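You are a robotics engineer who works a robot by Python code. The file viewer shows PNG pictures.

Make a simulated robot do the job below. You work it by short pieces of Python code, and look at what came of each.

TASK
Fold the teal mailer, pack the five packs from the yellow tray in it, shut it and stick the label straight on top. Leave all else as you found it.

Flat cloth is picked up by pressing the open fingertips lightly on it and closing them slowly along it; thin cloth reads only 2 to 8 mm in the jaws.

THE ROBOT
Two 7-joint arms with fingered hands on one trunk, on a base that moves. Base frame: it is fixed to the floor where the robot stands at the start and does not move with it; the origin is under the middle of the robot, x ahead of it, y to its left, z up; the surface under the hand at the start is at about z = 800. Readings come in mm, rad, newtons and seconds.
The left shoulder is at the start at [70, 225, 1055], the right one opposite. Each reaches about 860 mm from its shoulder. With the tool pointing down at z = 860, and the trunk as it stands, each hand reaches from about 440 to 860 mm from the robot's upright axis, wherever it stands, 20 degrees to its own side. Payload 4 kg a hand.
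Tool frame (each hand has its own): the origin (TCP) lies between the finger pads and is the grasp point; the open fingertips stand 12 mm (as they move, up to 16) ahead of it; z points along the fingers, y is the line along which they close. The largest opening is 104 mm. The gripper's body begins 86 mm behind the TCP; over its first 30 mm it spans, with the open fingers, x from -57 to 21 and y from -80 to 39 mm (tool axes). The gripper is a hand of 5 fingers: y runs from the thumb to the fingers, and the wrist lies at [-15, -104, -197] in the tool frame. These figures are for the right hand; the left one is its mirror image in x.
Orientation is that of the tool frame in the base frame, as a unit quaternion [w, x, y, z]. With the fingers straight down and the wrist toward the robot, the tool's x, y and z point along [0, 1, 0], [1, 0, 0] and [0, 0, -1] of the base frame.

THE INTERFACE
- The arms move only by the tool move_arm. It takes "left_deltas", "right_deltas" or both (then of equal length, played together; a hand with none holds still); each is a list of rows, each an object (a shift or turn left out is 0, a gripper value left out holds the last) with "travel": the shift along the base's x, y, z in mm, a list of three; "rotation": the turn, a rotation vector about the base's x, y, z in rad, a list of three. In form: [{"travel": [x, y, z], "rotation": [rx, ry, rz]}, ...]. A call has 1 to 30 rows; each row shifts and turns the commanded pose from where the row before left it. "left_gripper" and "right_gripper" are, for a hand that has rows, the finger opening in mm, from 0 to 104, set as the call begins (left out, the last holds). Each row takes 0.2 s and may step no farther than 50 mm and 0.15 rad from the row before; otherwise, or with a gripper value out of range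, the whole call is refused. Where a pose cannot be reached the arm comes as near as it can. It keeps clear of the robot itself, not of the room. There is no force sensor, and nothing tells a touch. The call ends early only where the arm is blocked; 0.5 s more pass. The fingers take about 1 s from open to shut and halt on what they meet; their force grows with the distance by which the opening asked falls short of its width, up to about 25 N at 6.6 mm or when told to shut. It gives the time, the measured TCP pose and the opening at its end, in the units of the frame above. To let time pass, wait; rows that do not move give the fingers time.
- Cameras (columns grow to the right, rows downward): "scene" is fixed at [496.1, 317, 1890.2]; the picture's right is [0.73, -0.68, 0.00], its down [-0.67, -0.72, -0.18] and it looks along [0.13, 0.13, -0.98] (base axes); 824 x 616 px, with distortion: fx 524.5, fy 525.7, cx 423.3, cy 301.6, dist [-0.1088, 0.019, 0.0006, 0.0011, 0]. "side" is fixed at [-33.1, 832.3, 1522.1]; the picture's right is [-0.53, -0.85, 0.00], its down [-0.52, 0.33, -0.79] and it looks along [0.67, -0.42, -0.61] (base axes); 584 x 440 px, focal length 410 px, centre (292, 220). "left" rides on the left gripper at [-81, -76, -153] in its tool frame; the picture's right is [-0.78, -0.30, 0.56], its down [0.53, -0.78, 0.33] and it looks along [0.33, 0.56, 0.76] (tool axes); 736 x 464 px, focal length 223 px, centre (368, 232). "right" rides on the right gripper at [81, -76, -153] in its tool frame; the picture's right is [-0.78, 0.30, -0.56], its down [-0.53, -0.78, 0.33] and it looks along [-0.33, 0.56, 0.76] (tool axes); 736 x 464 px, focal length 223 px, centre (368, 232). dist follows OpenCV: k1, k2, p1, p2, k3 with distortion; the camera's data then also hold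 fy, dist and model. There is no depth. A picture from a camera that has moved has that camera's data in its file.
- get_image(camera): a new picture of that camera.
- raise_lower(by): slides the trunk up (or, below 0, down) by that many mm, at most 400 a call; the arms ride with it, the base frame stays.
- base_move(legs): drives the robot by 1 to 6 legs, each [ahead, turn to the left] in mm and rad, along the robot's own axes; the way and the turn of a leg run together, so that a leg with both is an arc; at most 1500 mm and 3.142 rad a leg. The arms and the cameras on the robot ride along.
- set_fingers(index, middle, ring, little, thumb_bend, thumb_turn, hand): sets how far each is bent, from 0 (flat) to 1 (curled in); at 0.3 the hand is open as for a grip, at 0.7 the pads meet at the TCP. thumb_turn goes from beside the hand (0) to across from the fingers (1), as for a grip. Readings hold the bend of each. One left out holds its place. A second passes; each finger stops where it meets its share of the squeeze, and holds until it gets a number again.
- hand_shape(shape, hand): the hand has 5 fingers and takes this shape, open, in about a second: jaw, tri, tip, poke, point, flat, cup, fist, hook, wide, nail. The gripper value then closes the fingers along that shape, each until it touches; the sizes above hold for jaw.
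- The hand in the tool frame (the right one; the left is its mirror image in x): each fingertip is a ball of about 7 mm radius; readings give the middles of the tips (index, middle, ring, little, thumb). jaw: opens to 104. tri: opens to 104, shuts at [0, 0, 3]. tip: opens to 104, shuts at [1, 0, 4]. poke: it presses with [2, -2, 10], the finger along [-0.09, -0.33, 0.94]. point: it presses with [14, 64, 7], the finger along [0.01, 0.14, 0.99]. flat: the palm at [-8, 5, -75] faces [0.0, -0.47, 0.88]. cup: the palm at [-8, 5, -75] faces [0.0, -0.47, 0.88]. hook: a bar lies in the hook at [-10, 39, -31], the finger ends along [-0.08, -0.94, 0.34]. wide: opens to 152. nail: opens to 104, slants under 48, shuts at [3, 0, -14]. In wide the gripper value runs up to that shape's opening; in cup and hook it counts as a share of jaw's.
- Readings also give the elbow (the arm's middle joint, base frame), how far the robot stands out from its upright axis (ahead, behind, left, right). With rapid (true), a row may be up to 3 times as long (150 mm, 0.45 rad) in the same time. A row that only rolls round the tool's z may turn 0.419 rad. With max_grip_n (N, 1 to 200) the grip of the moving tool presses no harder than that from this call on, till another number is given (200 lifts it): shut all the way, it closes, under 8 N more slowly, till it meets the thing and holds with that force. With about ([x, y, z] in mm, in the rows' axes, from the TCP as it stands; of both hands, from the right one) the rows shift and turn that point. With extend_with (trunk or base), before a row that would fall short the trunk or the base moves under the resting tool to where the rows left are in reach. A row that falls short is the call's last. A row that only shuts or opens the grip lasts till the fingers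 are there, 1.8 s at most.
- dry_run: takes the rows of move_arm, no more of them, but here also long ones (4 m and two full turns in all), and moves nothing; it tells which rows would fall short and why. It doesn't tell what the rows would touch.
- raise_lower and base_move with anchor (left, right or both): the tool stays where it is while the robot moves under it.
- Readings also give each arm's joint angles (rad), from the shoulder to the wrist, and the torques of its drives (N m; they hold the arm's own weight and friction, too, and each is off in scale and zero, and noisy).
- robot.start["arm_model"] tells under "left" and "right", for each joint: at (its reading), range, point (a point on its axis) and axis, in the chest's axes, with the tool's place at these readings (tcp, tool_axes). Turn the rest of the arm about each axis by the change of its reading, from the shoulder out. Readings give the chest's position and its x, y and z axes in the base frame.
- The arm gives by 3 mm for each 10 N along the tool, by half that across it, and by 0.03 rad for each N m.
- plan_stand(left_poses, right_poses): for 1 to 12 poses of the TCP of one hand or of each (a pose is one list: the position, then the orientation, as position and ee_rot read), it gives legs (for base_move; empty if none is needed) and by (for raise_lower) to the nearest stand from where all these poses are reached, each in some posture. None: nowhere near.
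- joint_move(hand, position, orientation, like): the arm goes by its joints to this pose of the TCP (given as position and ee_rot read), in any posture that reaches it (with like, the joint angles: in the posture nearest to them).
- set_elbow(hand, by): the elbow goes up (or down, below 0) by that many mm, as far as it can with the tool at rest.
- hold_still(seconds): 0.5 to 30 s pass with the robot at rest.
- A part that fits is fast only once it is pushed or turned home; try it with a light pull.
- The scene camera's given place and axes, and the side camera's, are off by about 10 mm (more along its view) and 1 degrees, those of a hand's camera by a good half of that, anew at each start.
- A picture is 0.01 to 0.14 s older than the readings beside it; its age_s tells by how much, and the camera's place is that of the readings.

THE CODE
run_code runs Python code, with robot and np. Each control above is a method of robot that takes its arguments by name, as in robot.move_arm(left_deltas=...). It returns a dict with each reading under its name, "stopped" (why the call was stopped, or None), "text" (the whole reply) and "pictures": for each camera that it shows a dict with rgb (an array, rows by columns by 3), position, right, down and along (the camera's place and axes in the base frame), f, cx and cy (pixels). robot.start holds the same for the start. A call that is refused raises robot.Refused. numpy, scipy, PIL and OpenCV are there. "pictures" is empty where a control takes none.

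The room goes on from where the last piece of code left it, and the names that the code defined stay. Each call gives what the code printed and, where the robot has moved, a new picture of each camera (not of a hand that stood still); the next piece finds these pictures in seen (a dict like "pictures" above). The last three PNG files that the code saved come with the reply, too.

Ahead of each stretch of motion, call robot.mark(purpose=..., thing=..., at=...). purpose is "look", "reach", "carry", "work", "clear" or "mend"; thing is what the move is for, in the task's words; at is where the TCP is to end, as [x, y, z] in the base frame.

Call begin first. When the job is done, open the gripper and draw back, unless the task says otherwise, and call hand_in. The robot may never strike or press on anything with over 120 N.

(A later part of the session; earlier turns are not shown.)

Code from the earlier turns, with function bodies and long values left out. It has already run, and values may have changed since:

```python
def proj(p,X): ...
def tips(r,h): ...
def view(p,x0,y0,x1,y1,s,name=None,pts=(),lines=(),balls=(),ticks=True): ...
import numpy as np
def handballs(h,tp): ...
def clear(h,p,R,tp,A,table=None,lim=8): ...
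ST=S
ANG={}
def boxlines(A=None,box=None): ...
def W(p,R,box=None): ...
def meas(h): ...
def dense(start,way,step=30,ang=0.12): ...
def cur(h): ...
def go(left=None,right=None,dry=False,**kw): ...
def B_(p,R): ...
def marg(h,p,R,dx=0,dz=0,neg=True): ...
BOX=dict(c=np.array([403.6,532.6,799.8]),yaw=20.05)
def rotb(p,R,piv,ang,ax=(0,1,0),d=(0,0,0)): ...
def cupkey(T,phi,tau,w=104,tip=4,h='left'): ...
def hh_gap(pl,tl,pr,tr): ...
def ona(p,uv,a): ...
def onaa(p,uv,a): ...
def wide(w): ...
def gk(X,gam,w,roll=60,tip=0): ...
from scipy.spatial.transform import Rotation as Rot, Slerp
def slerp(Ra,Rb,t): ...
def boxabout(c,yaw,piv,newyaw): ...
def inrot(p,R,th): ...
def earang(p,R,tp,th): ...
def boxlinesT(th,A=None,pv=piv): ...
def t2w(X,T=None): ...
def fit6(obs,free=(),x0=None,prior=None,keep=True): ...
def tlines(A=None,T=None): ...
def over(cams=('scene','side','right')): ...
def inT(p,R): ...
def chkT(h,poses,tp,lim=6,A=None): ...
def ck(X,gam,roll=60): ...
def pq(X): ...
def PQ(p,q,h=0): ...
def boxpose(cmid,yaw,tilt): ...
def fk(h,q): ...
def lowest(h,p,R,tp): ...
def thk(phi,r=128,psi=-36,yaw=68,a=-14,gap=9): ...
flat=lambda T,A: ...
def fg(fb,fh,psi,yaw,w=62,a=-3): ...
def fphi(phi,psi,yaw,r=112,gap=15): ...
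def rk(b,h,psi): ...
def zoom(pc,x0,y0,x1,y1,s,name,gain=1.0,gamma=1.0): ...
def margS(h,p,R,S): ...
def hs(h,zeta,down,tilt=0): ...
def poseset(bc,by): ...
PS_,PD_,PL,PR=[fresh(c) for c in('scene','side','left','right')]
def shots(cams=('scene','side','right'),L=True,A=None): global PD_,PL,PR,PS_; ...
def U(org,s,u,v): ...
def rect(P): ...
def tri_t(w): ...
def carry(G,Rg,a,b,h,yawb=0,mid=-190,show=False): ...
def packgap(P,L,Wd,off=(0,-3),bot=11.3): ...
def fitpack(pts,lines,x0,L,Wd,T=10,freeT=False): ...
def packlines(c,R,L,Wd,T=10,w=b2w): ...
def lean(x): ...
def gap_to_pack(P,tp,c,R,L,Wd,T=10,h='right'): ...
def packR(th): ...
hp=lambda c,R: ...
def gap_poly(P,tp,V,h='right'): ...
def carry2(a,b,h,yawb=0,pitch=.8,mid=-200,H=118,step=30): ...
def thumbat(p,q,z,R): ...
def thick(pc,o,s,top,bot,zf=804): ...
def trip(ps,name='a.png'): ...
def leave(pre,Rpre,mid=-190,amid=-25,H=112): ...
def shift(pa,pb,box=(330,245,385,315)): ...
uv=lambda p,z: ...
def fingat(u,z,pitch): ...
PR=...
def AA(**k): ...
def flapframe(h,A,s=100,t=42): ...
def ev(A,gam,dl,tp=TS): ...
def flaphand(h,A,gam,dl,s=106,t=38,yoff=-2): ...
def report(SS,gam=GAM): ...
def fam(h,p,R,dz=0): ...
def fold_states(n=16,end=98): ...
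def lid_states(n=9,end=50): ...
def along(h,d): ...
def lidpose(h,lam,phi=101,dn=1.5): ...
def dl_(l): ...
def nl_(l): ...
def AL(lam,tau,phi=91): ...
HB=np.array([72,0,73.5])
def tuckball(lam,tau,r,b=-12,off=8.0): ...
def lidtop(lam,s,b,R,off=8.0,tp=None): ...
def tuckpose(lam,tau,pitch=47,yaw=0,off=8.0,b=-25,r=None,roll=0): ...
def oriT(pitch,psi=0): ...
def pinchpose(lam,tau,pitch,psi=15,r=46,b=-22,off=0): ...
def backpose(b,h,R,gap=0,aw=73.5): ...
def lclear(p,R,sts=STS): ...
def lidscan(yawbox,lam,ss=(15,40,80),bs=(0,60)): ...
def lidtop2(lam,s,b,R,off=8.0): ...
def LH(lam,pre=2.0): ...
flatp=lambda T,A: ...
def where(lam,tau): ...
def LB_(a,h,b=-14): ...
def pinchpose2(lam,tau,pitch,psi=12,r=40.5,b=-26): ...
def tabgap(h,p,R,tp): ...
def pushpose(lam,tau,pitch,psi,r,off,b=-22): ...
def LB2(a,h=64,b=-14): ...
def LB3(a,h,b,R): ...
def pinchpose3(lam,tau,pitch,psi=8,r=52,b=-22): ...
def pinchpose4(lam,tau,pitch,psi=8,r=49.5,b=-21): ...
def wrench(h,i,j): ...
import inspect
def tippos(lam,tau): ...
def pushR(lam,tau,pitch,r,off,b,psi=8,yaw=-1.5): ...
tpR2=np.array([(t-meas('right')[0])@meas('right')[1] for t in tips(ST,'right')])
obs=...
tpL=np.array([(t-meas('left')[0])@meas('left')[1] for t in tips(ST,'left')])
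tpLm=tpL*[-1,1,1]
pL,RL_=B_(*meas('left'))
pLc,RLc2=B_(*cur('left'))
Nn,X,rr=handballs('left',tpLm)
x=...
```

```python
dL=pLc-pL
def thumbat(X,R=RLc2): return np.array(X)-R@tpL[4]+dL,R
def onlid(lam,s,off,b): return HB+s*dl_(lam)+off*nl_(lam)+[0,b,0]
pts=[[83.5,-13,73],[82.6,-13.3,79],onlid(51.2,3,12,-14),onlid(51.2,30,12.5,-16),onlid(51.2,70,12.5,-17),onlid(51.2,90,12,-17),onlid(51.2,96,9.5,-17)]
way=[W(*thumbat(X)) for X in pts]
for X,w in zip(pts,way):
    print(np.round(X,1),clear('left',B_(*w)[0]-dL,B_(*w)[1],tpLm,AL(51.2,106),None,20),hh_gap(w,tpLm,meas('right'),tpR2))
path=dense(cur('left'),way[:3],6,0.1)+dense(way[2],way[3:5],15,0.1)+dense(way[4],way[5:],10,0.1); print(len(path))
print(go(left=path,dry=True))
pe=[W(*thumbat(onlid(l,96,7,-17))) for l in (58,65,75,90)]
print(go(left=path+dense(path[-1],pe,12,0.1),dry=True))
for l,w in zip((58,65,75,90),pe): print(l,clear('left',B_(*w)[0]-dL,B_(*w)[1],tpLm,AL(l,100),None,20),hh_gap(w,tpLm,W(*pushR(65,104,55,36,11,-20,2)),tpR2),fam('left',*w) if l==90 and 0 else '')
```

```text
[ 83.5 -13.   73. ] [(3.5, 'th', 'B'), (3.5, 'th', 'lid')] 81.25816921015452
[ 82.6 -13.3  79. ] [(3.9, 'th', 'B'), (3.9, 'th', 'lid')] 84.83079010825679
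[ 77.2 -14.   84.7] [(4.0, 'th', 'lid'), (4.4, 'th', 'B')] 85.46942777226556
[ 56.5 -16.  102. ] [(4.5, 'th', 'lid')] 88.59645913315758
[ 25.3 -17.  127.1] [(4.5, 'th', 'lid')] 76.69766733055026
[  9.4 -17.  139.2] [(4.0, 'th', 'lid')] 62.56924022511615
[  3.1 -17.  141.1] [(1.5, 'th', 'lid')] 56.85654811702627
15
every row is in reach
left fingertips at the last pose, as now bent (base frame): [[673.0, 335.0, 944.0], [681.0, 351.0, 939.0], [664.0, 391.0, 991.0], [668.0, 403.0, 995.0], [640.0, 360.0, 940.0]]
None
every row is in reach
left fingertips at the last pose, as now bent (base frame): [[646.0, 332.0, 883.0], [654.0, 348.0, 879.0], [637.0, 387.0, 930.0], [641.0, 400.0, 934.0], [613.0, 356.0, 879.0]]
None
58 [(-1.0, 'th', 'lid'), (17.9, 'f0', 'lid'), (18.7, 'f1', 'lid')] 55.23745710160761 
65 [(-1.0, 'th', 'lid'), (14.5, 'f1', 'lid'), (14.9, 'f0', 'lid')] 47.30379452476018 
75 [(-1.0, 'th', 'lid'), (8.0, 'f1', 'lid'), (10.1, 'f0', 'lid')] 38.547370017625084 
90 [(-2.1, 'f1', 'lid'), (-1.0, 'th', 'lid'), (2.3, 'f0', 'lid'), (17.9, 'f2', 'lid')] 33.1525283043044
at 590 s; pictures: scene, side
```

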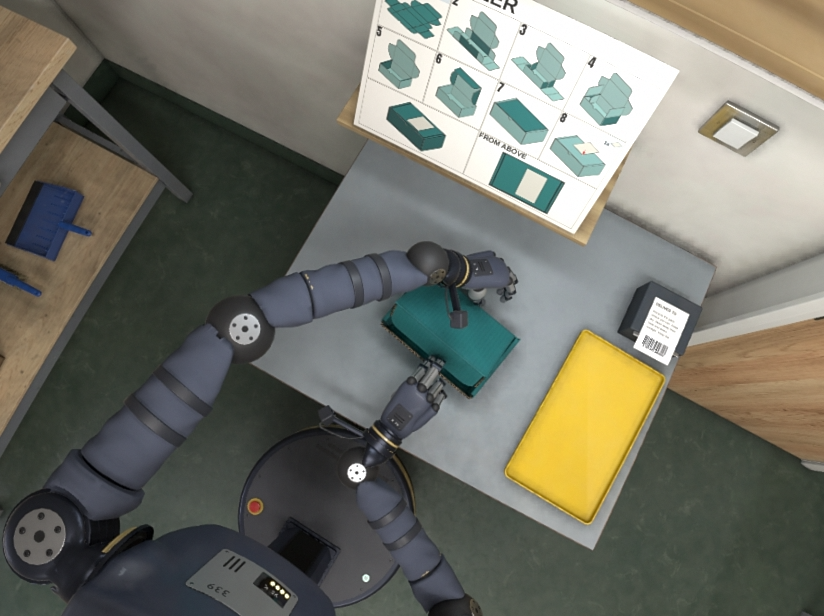

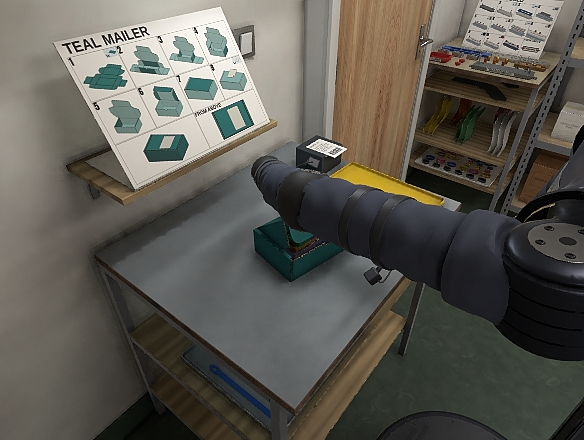

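```python
robot.mark(purpose='reach',thing='lid of the teal mailer',at=[float(v) for v in path[-1][0]])
r=go(left=path)
where(51.2,106.4)
shots(('scene','side','right'),A=AL(51.2,106.4)); view(PR,60,110,460,440,4,'c.png',lines=boxlines(AL(51.2,106.4)))
```

```text
left off target [0.2 0.8 3.1] turn [ 0.003 -0.004  0.001] w 25.8
L [ 33.1 -43.9 145.7] 75.5 31.9
L [ 41.9 -29.8 141.3] 66.0 34.0
L [  2.8 -16.6 142.3] 97.0 10.2
R [-70.1 -11.3 116.7] 53.7 13.5
R [-66.1 -28.2 121.5] 47.8 11.6
R [-100.6  -22.6   73.3] 105.4 25.2
at 593 s; pictures: scene, left, side, a.png, b.png, c.png
```

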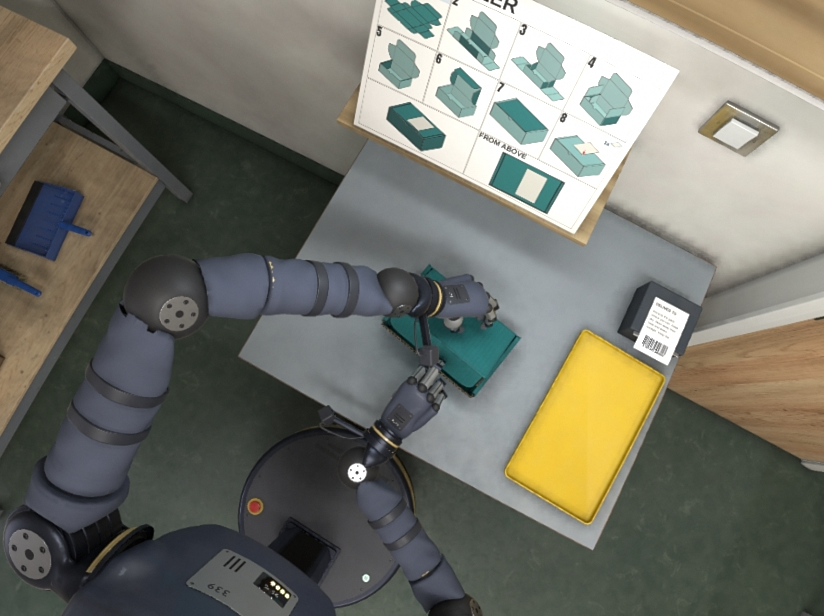

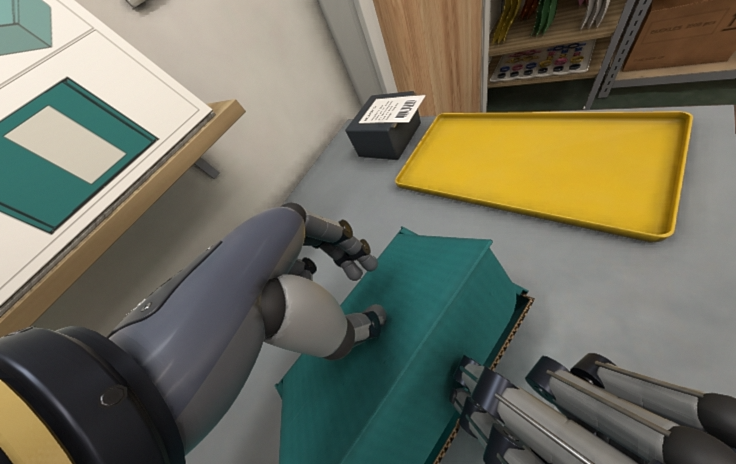

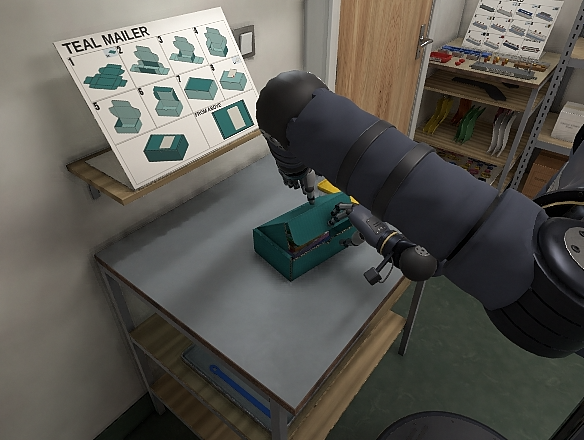

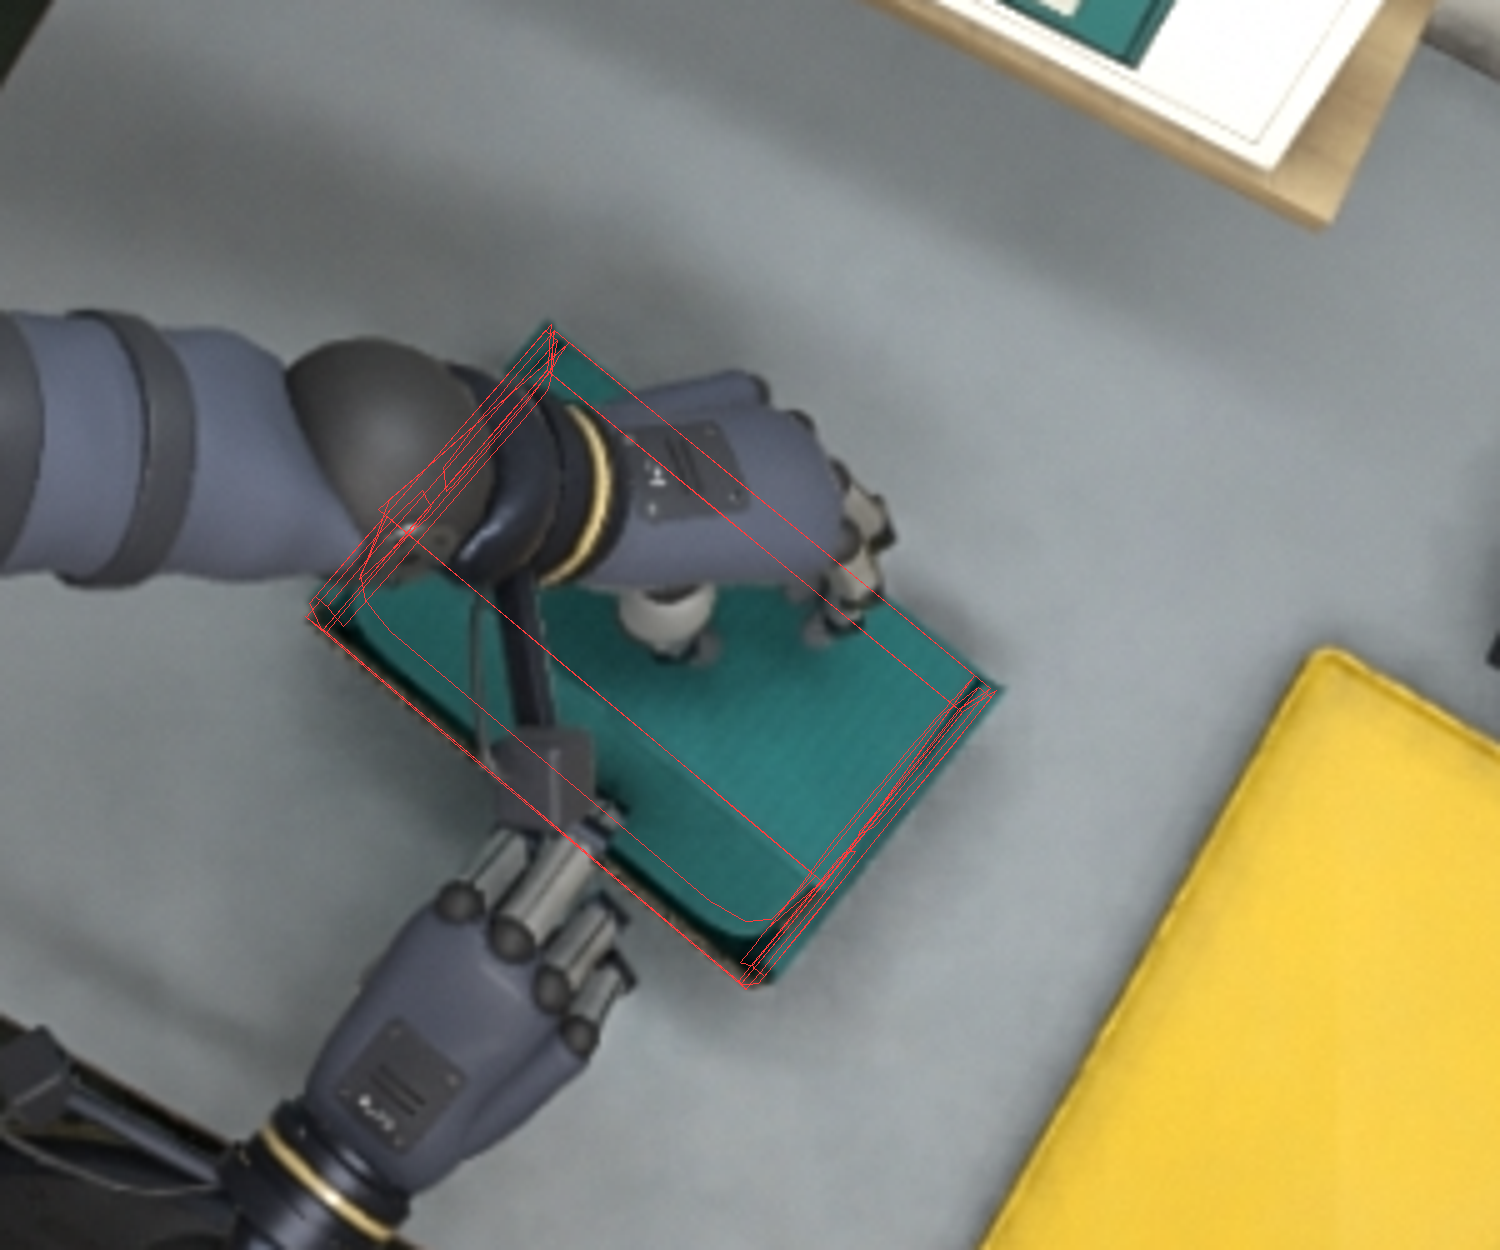

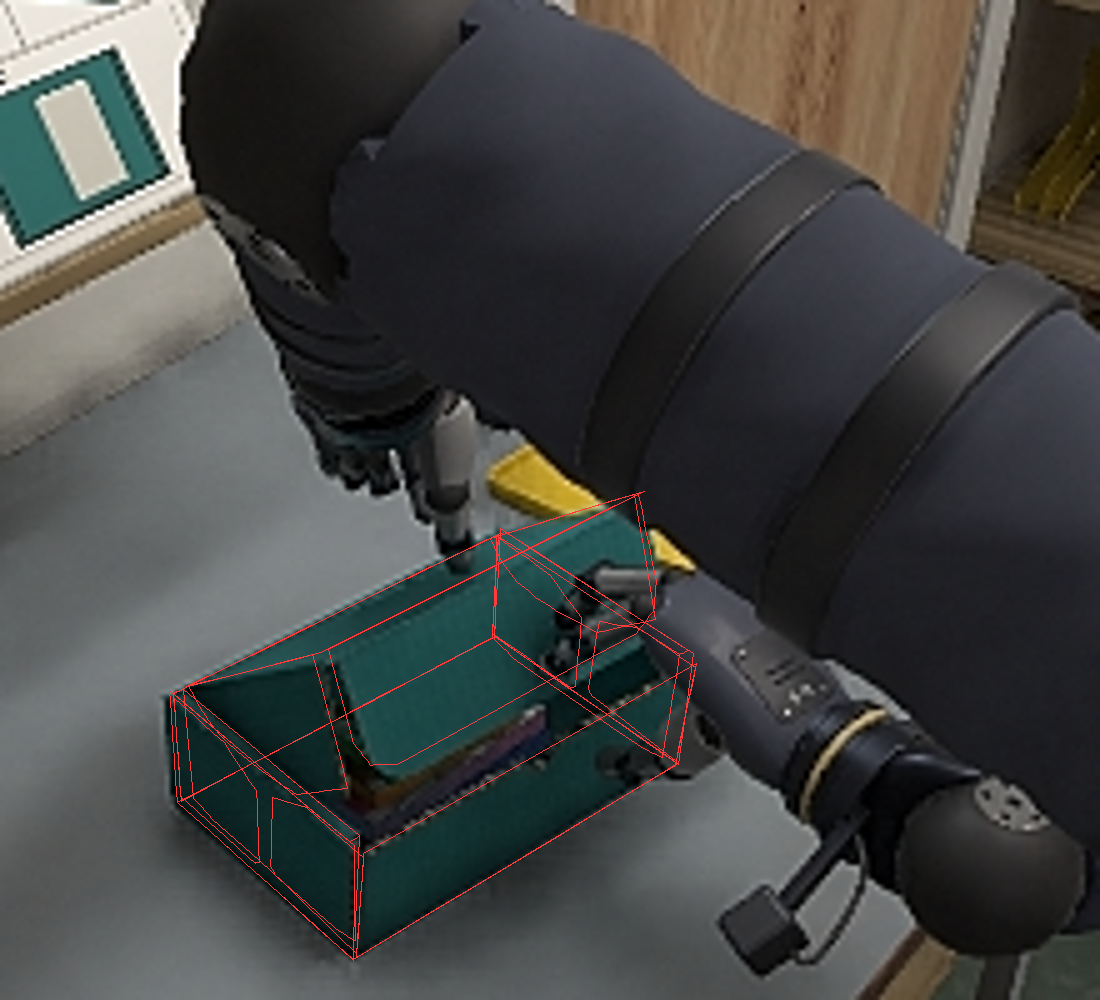

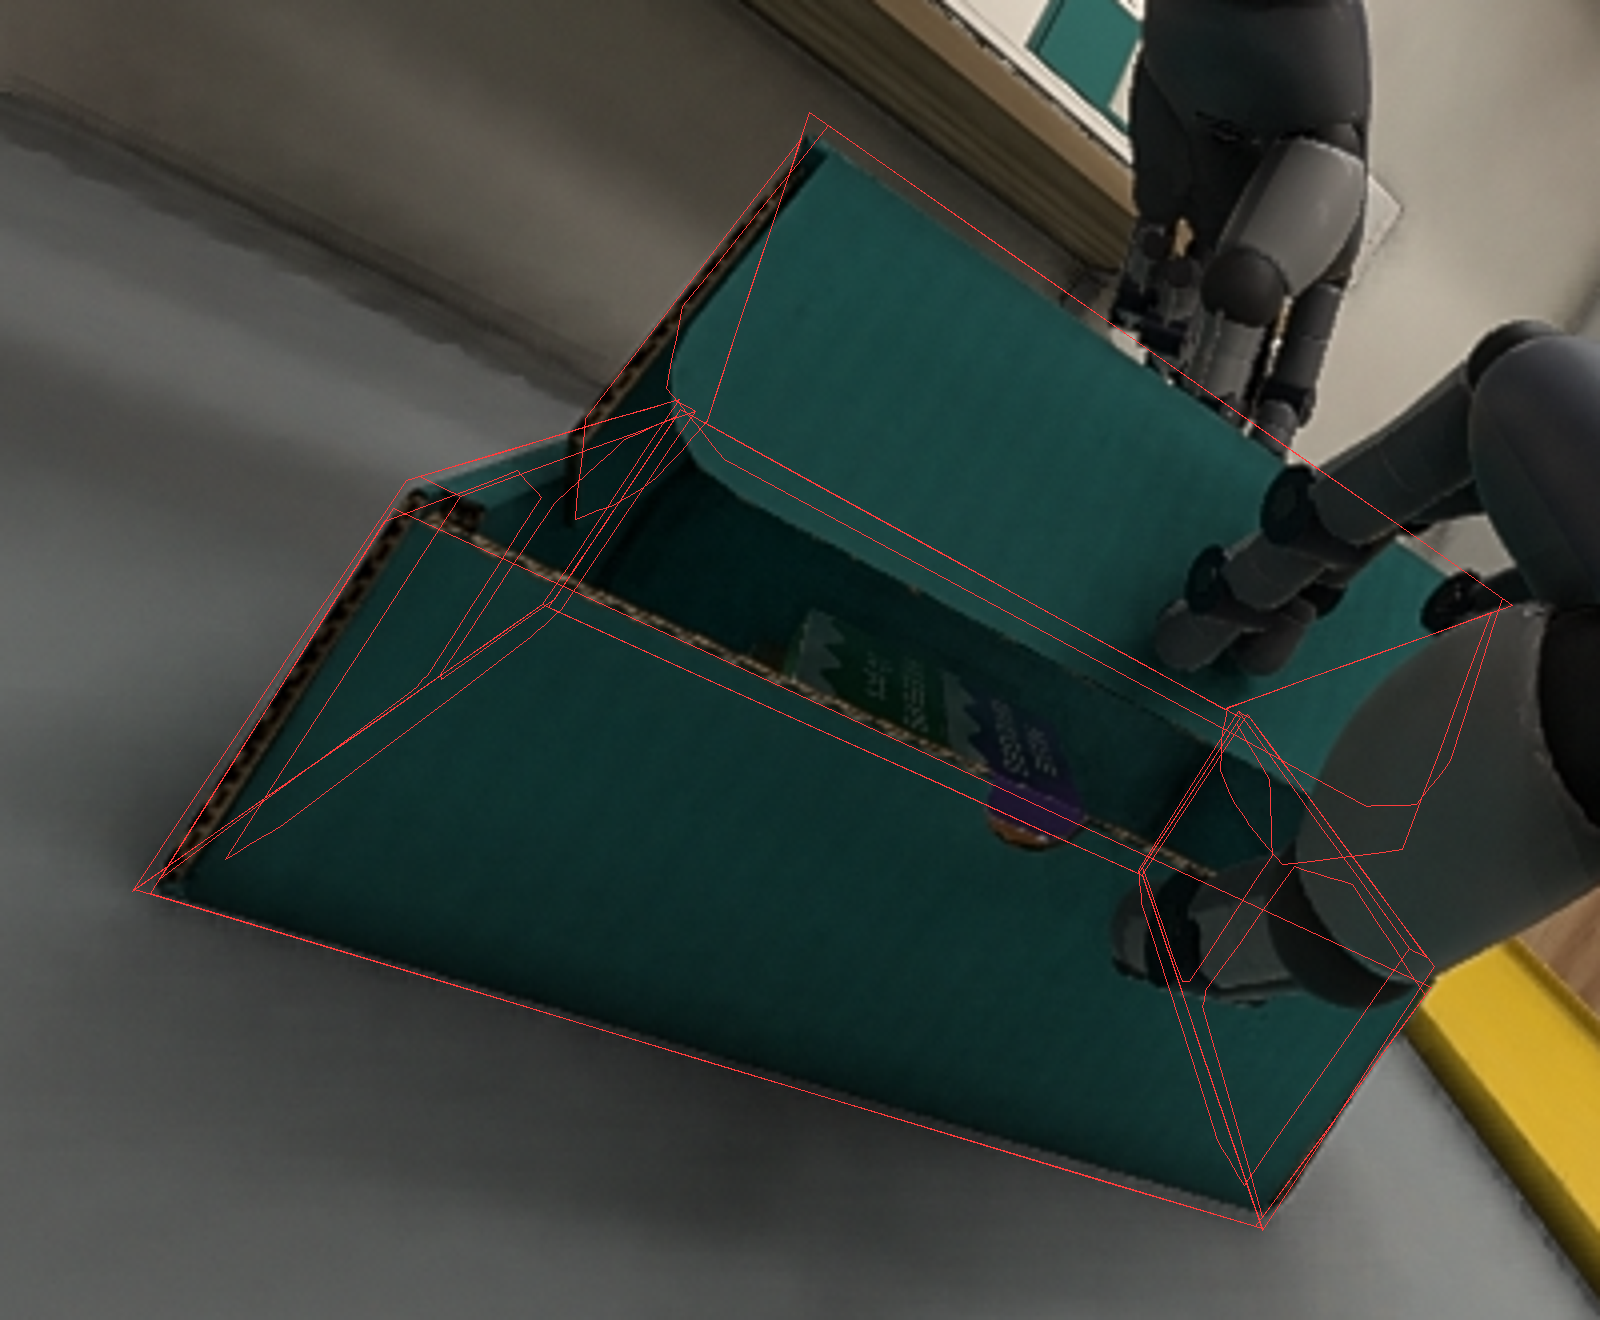

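```python
view(PS_,360,250,540,420,8,'a.png'); view(PD_,240,180,380,290,9,'b.png'); view(PL,260,190,580,464,4,'c.png')
```

```text
at 593 s; pictures: a.png, b.png, c.png
```

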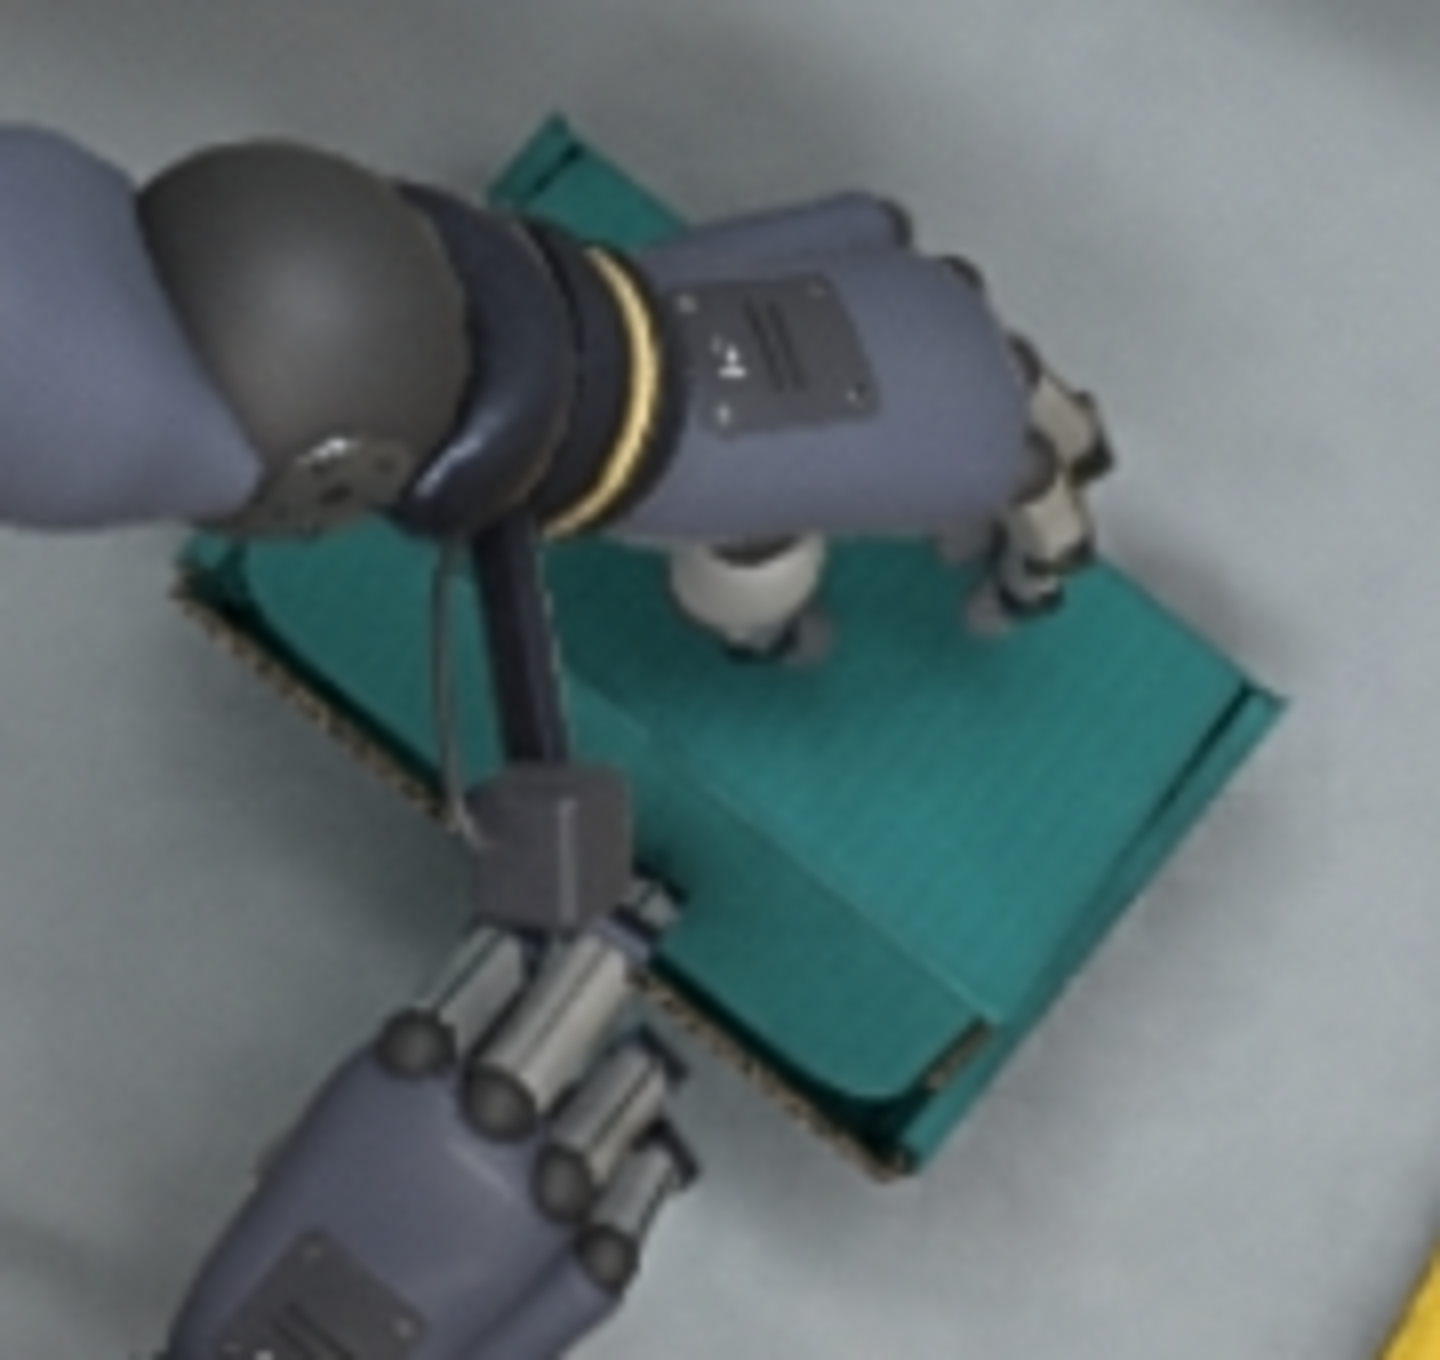

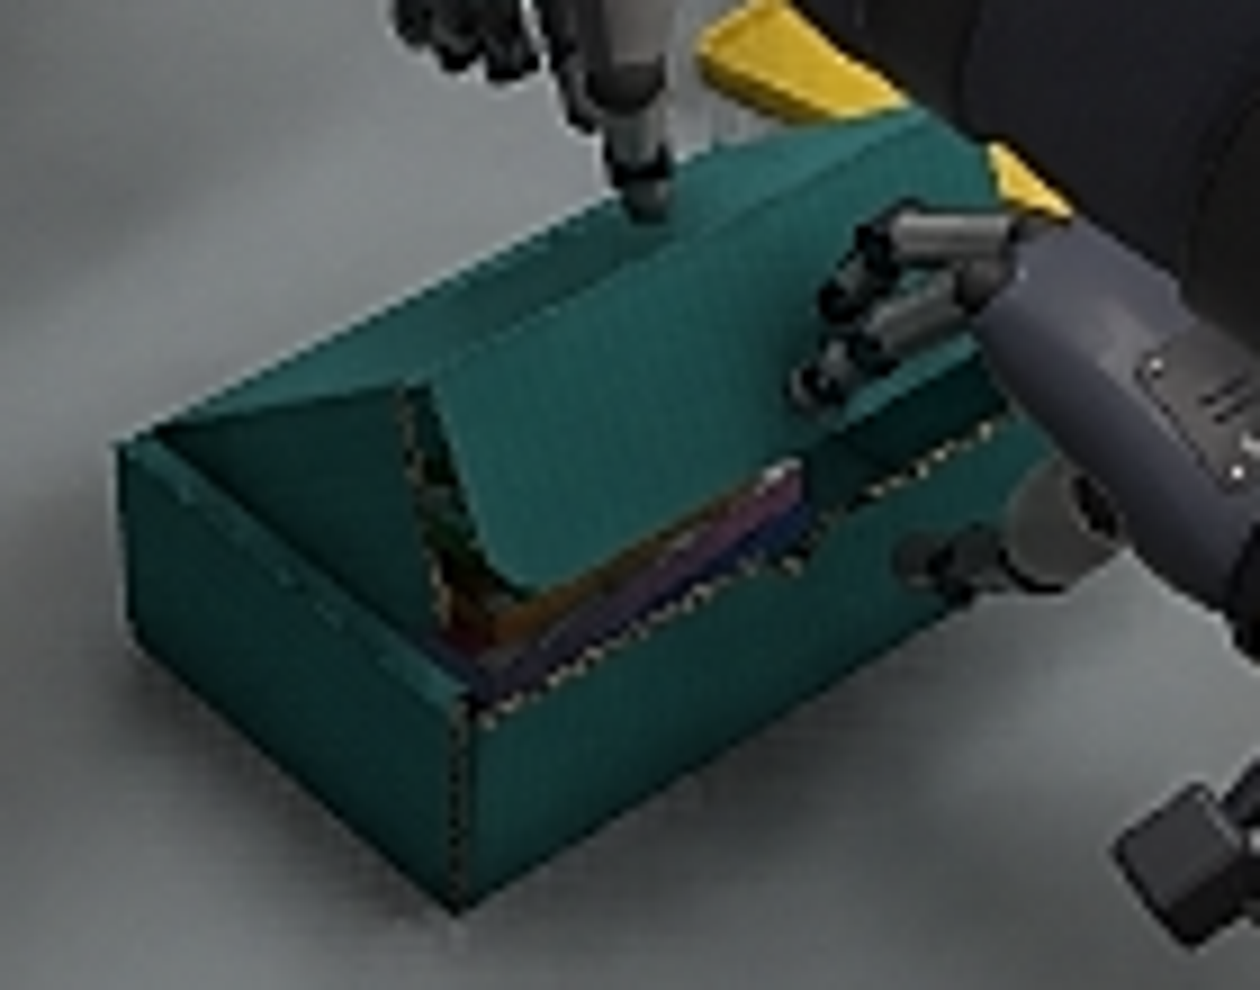

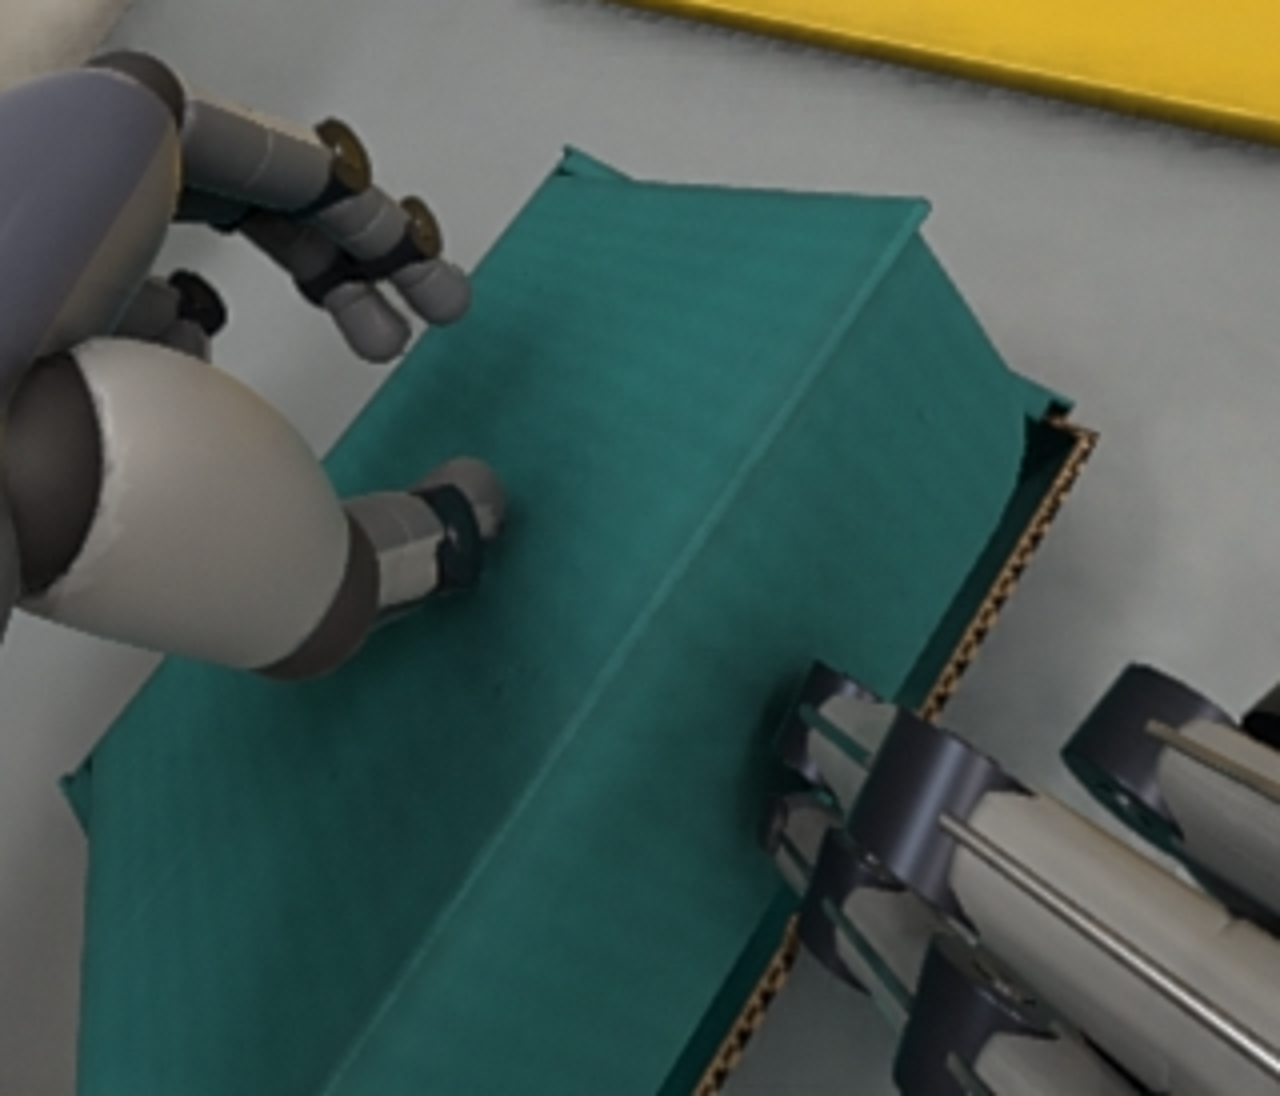

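```python
obs=[(PS_,(360,250),8,[('F',-144.5,110,176,592),('F',-144.5,-110,888,1178),('lid',284.5,-102,1000,1028),('B',144.5,-110,1272,698),('B',144.5,110,566,126)]),
(PD_,(240,180),9,[('F',-144.5,110,478,722),('F',-72,110,462,914),('B',144.5,110,128,444),('B',72,110,140,636),('tuck',351,78,555,586),('lid',284.5,102,410,384)]),
(PL,(260,190),4,[('F',-144.5,-110,1090,436),('lid',284.5,-102,926,203),('B',144.5,-110,568,156),('B',144.5,110,68,780),('tuck',351,-78,1000,520)])]
for ob in (obs,obs[:2]):
    ANG.update(AL(53,103)); ANG['F']=86.5
    x=fit6(ob,free=('lid','tuck','F'),x0=[637,375,799.8,7.2,0,0],prior=flatp)
    BOX['c']=np.array([x[0],x[1],799.8]); BOX['yaw']=x[3]
    where(ANG['lid'],ANG['tuck']); print(tippos(ANG['lid'],ANG['tuck']))
```

```text
pose [ 6.354e+02  3.752e+02  8.002e+02  8.100e+00  1.000e-01 -1.000e-01] {'lid': 52.8, 'tuck': 99.6, 'F': 86.8} res [0.2 0.7 0.1 0.6 1.  0.7 1.  1.2 1.2 1.1 0.5 1.3 2.2 2.  2.7 0.3]
L [ 32.6 -43.7 145.7] 75.0 33.7
L [ 41.4 -29.6 141.3] 65.3 35.5
L [  2.5 -16.1 142.3] 96.9 12.8
R [-70.3 -10.2 116.7] 51.0 8.1
R [-66.5 -27.2 121.5] 44.9 6.9
R [-100.9  -21.2   73.3] 103.6 15.2
[-70.30697243   0.          99.17624183]
pose [ 6.367e+02  3.761e+02  7.998e+02  8.100e+00  1.000e-01 -0.000e+00] {'lid': 53.4, 'tuck': 101.3, 'F': 86.3} res [0.5 0.2 0.7 0.3 0.4 0.6 0.4 0.6 0.7 0.2 0.3]
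L [ 31.2 -44.5 145.7] 75.8 33.6
L [ 40.1 -30.4 141.3] 66.1 35.4
L [  1.1 -16.9 142.3] 97.9 12.9
R [-71.7 -10.9 116.7] 49.9 11.0
R [-67.8 -27.9 121.5] 43.9 9.6
R [-102.3  -21.9   73.3] 102.1 20.1
[-68.81946846   0.          96.92194279]
at 593 s; pictures: none, as the robot has not moved
```

```python
BOX['c']=np.array([636.2,375.7,799.8]); BOX['yaw']=8.1
tpR=tpR2.copy()
pc_,Rc_=B_(*cur('right')); ballc=pc_+(tpR[:2]@Rc_.T).mean(0); v=ballc-HB-140*dl_(53.2); print('cmd ball',ballc.round(1),v@dl_(153.9),v@nl_(153.9))
offR=v@nl_(153.9); bR=ballc[1]
def pushR2(lam,tau,r,off=None,R=Rc_): return tuckball(lam,tau,r,bR,offR if off is None else off)-(tpR[:2]@R.T).mean(0),R
pLc,RLc2=B_(*cur('left')); dL=pLc-B_(*meas('left'))[0]; print(dL)
seq=[(54,101.5,46,9.5),(55.5,103,44,7.5),(57,104.5,42,7),(58.5,105,40.5,7),(60,105,39,7)]
wl=[W(*thumbat(onlid(l,97.5,o,-16.5),RLc2)) for l,t,r_,o in seq]; wr=[W(*pushR2(l,t,r_)) for l,t,r_,o in seq]
for a_,b_ in zip(wl,wr): print(B_(*a_)[0].round(1),B_(*b_)[0].round(1))
print(pLc,pc_)
robot.mark(purpose='work',thing='lid of the teal mailer',at=[float(v) for v in wl[-1][0]])
r=go(left=wl,right=wr)
where(60,105)
shots(('scene','side','right'),A=AL(60,105)); view(PR,60,110,460,440,4,'c.png'); view(PL,260,190,580,464,4,'a.png'); view(PD_,240,180,380,290,9,'b.png',lines=boxlines(AL(60,105)))
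```

```text
cmd ball [-66.7 -19.5 119.3] 45.89982117876984 7.15940729211466
[-0.26028209 -0.74136316 -3.08732482]
[ 16.4 -27.2 139.4] [-75.9 -20.6 112.8]
[ 13.6 -27.2 135.8] [-75.3 -20.6 110.4]
[ 11.8 -27.2 133.4] [-74.6 -20.6 108.1]
[ 10.3 -27.2 131.3] [-74.8 -20.6 105.7]
[  8.8 -27.2 129.2] [-75.3 -20.6 103.6]
[ 19.39708782 -27.2758277  143.21267518] [-75.82150245 -20.63097848 115.18638656]
left off target [-0.4  1.8  2.1] turn [ 0.003 -0.004  0.001] w 27.9
right off target [-2.   0.4  0.5] turn [-0.004 -0.007 -0.002] w 37.6
L [ 20.8 -43.  130.7] 72.9 23.9
L [ 29.6 -28.9 126.3] 63.1 24.6
L [ -9.5 -15.1 128.1] 97.9 6.5
R [-71.9 -10.8 104.6] 43.4 11.8
R [-68.8 -27.9 110.3] 37.1 10.3
R [-102.4  -21.9   62.4] 92.0 30.4
at 594 s; pictures: scene, right, left, side, c.png, a.png, b.png
```

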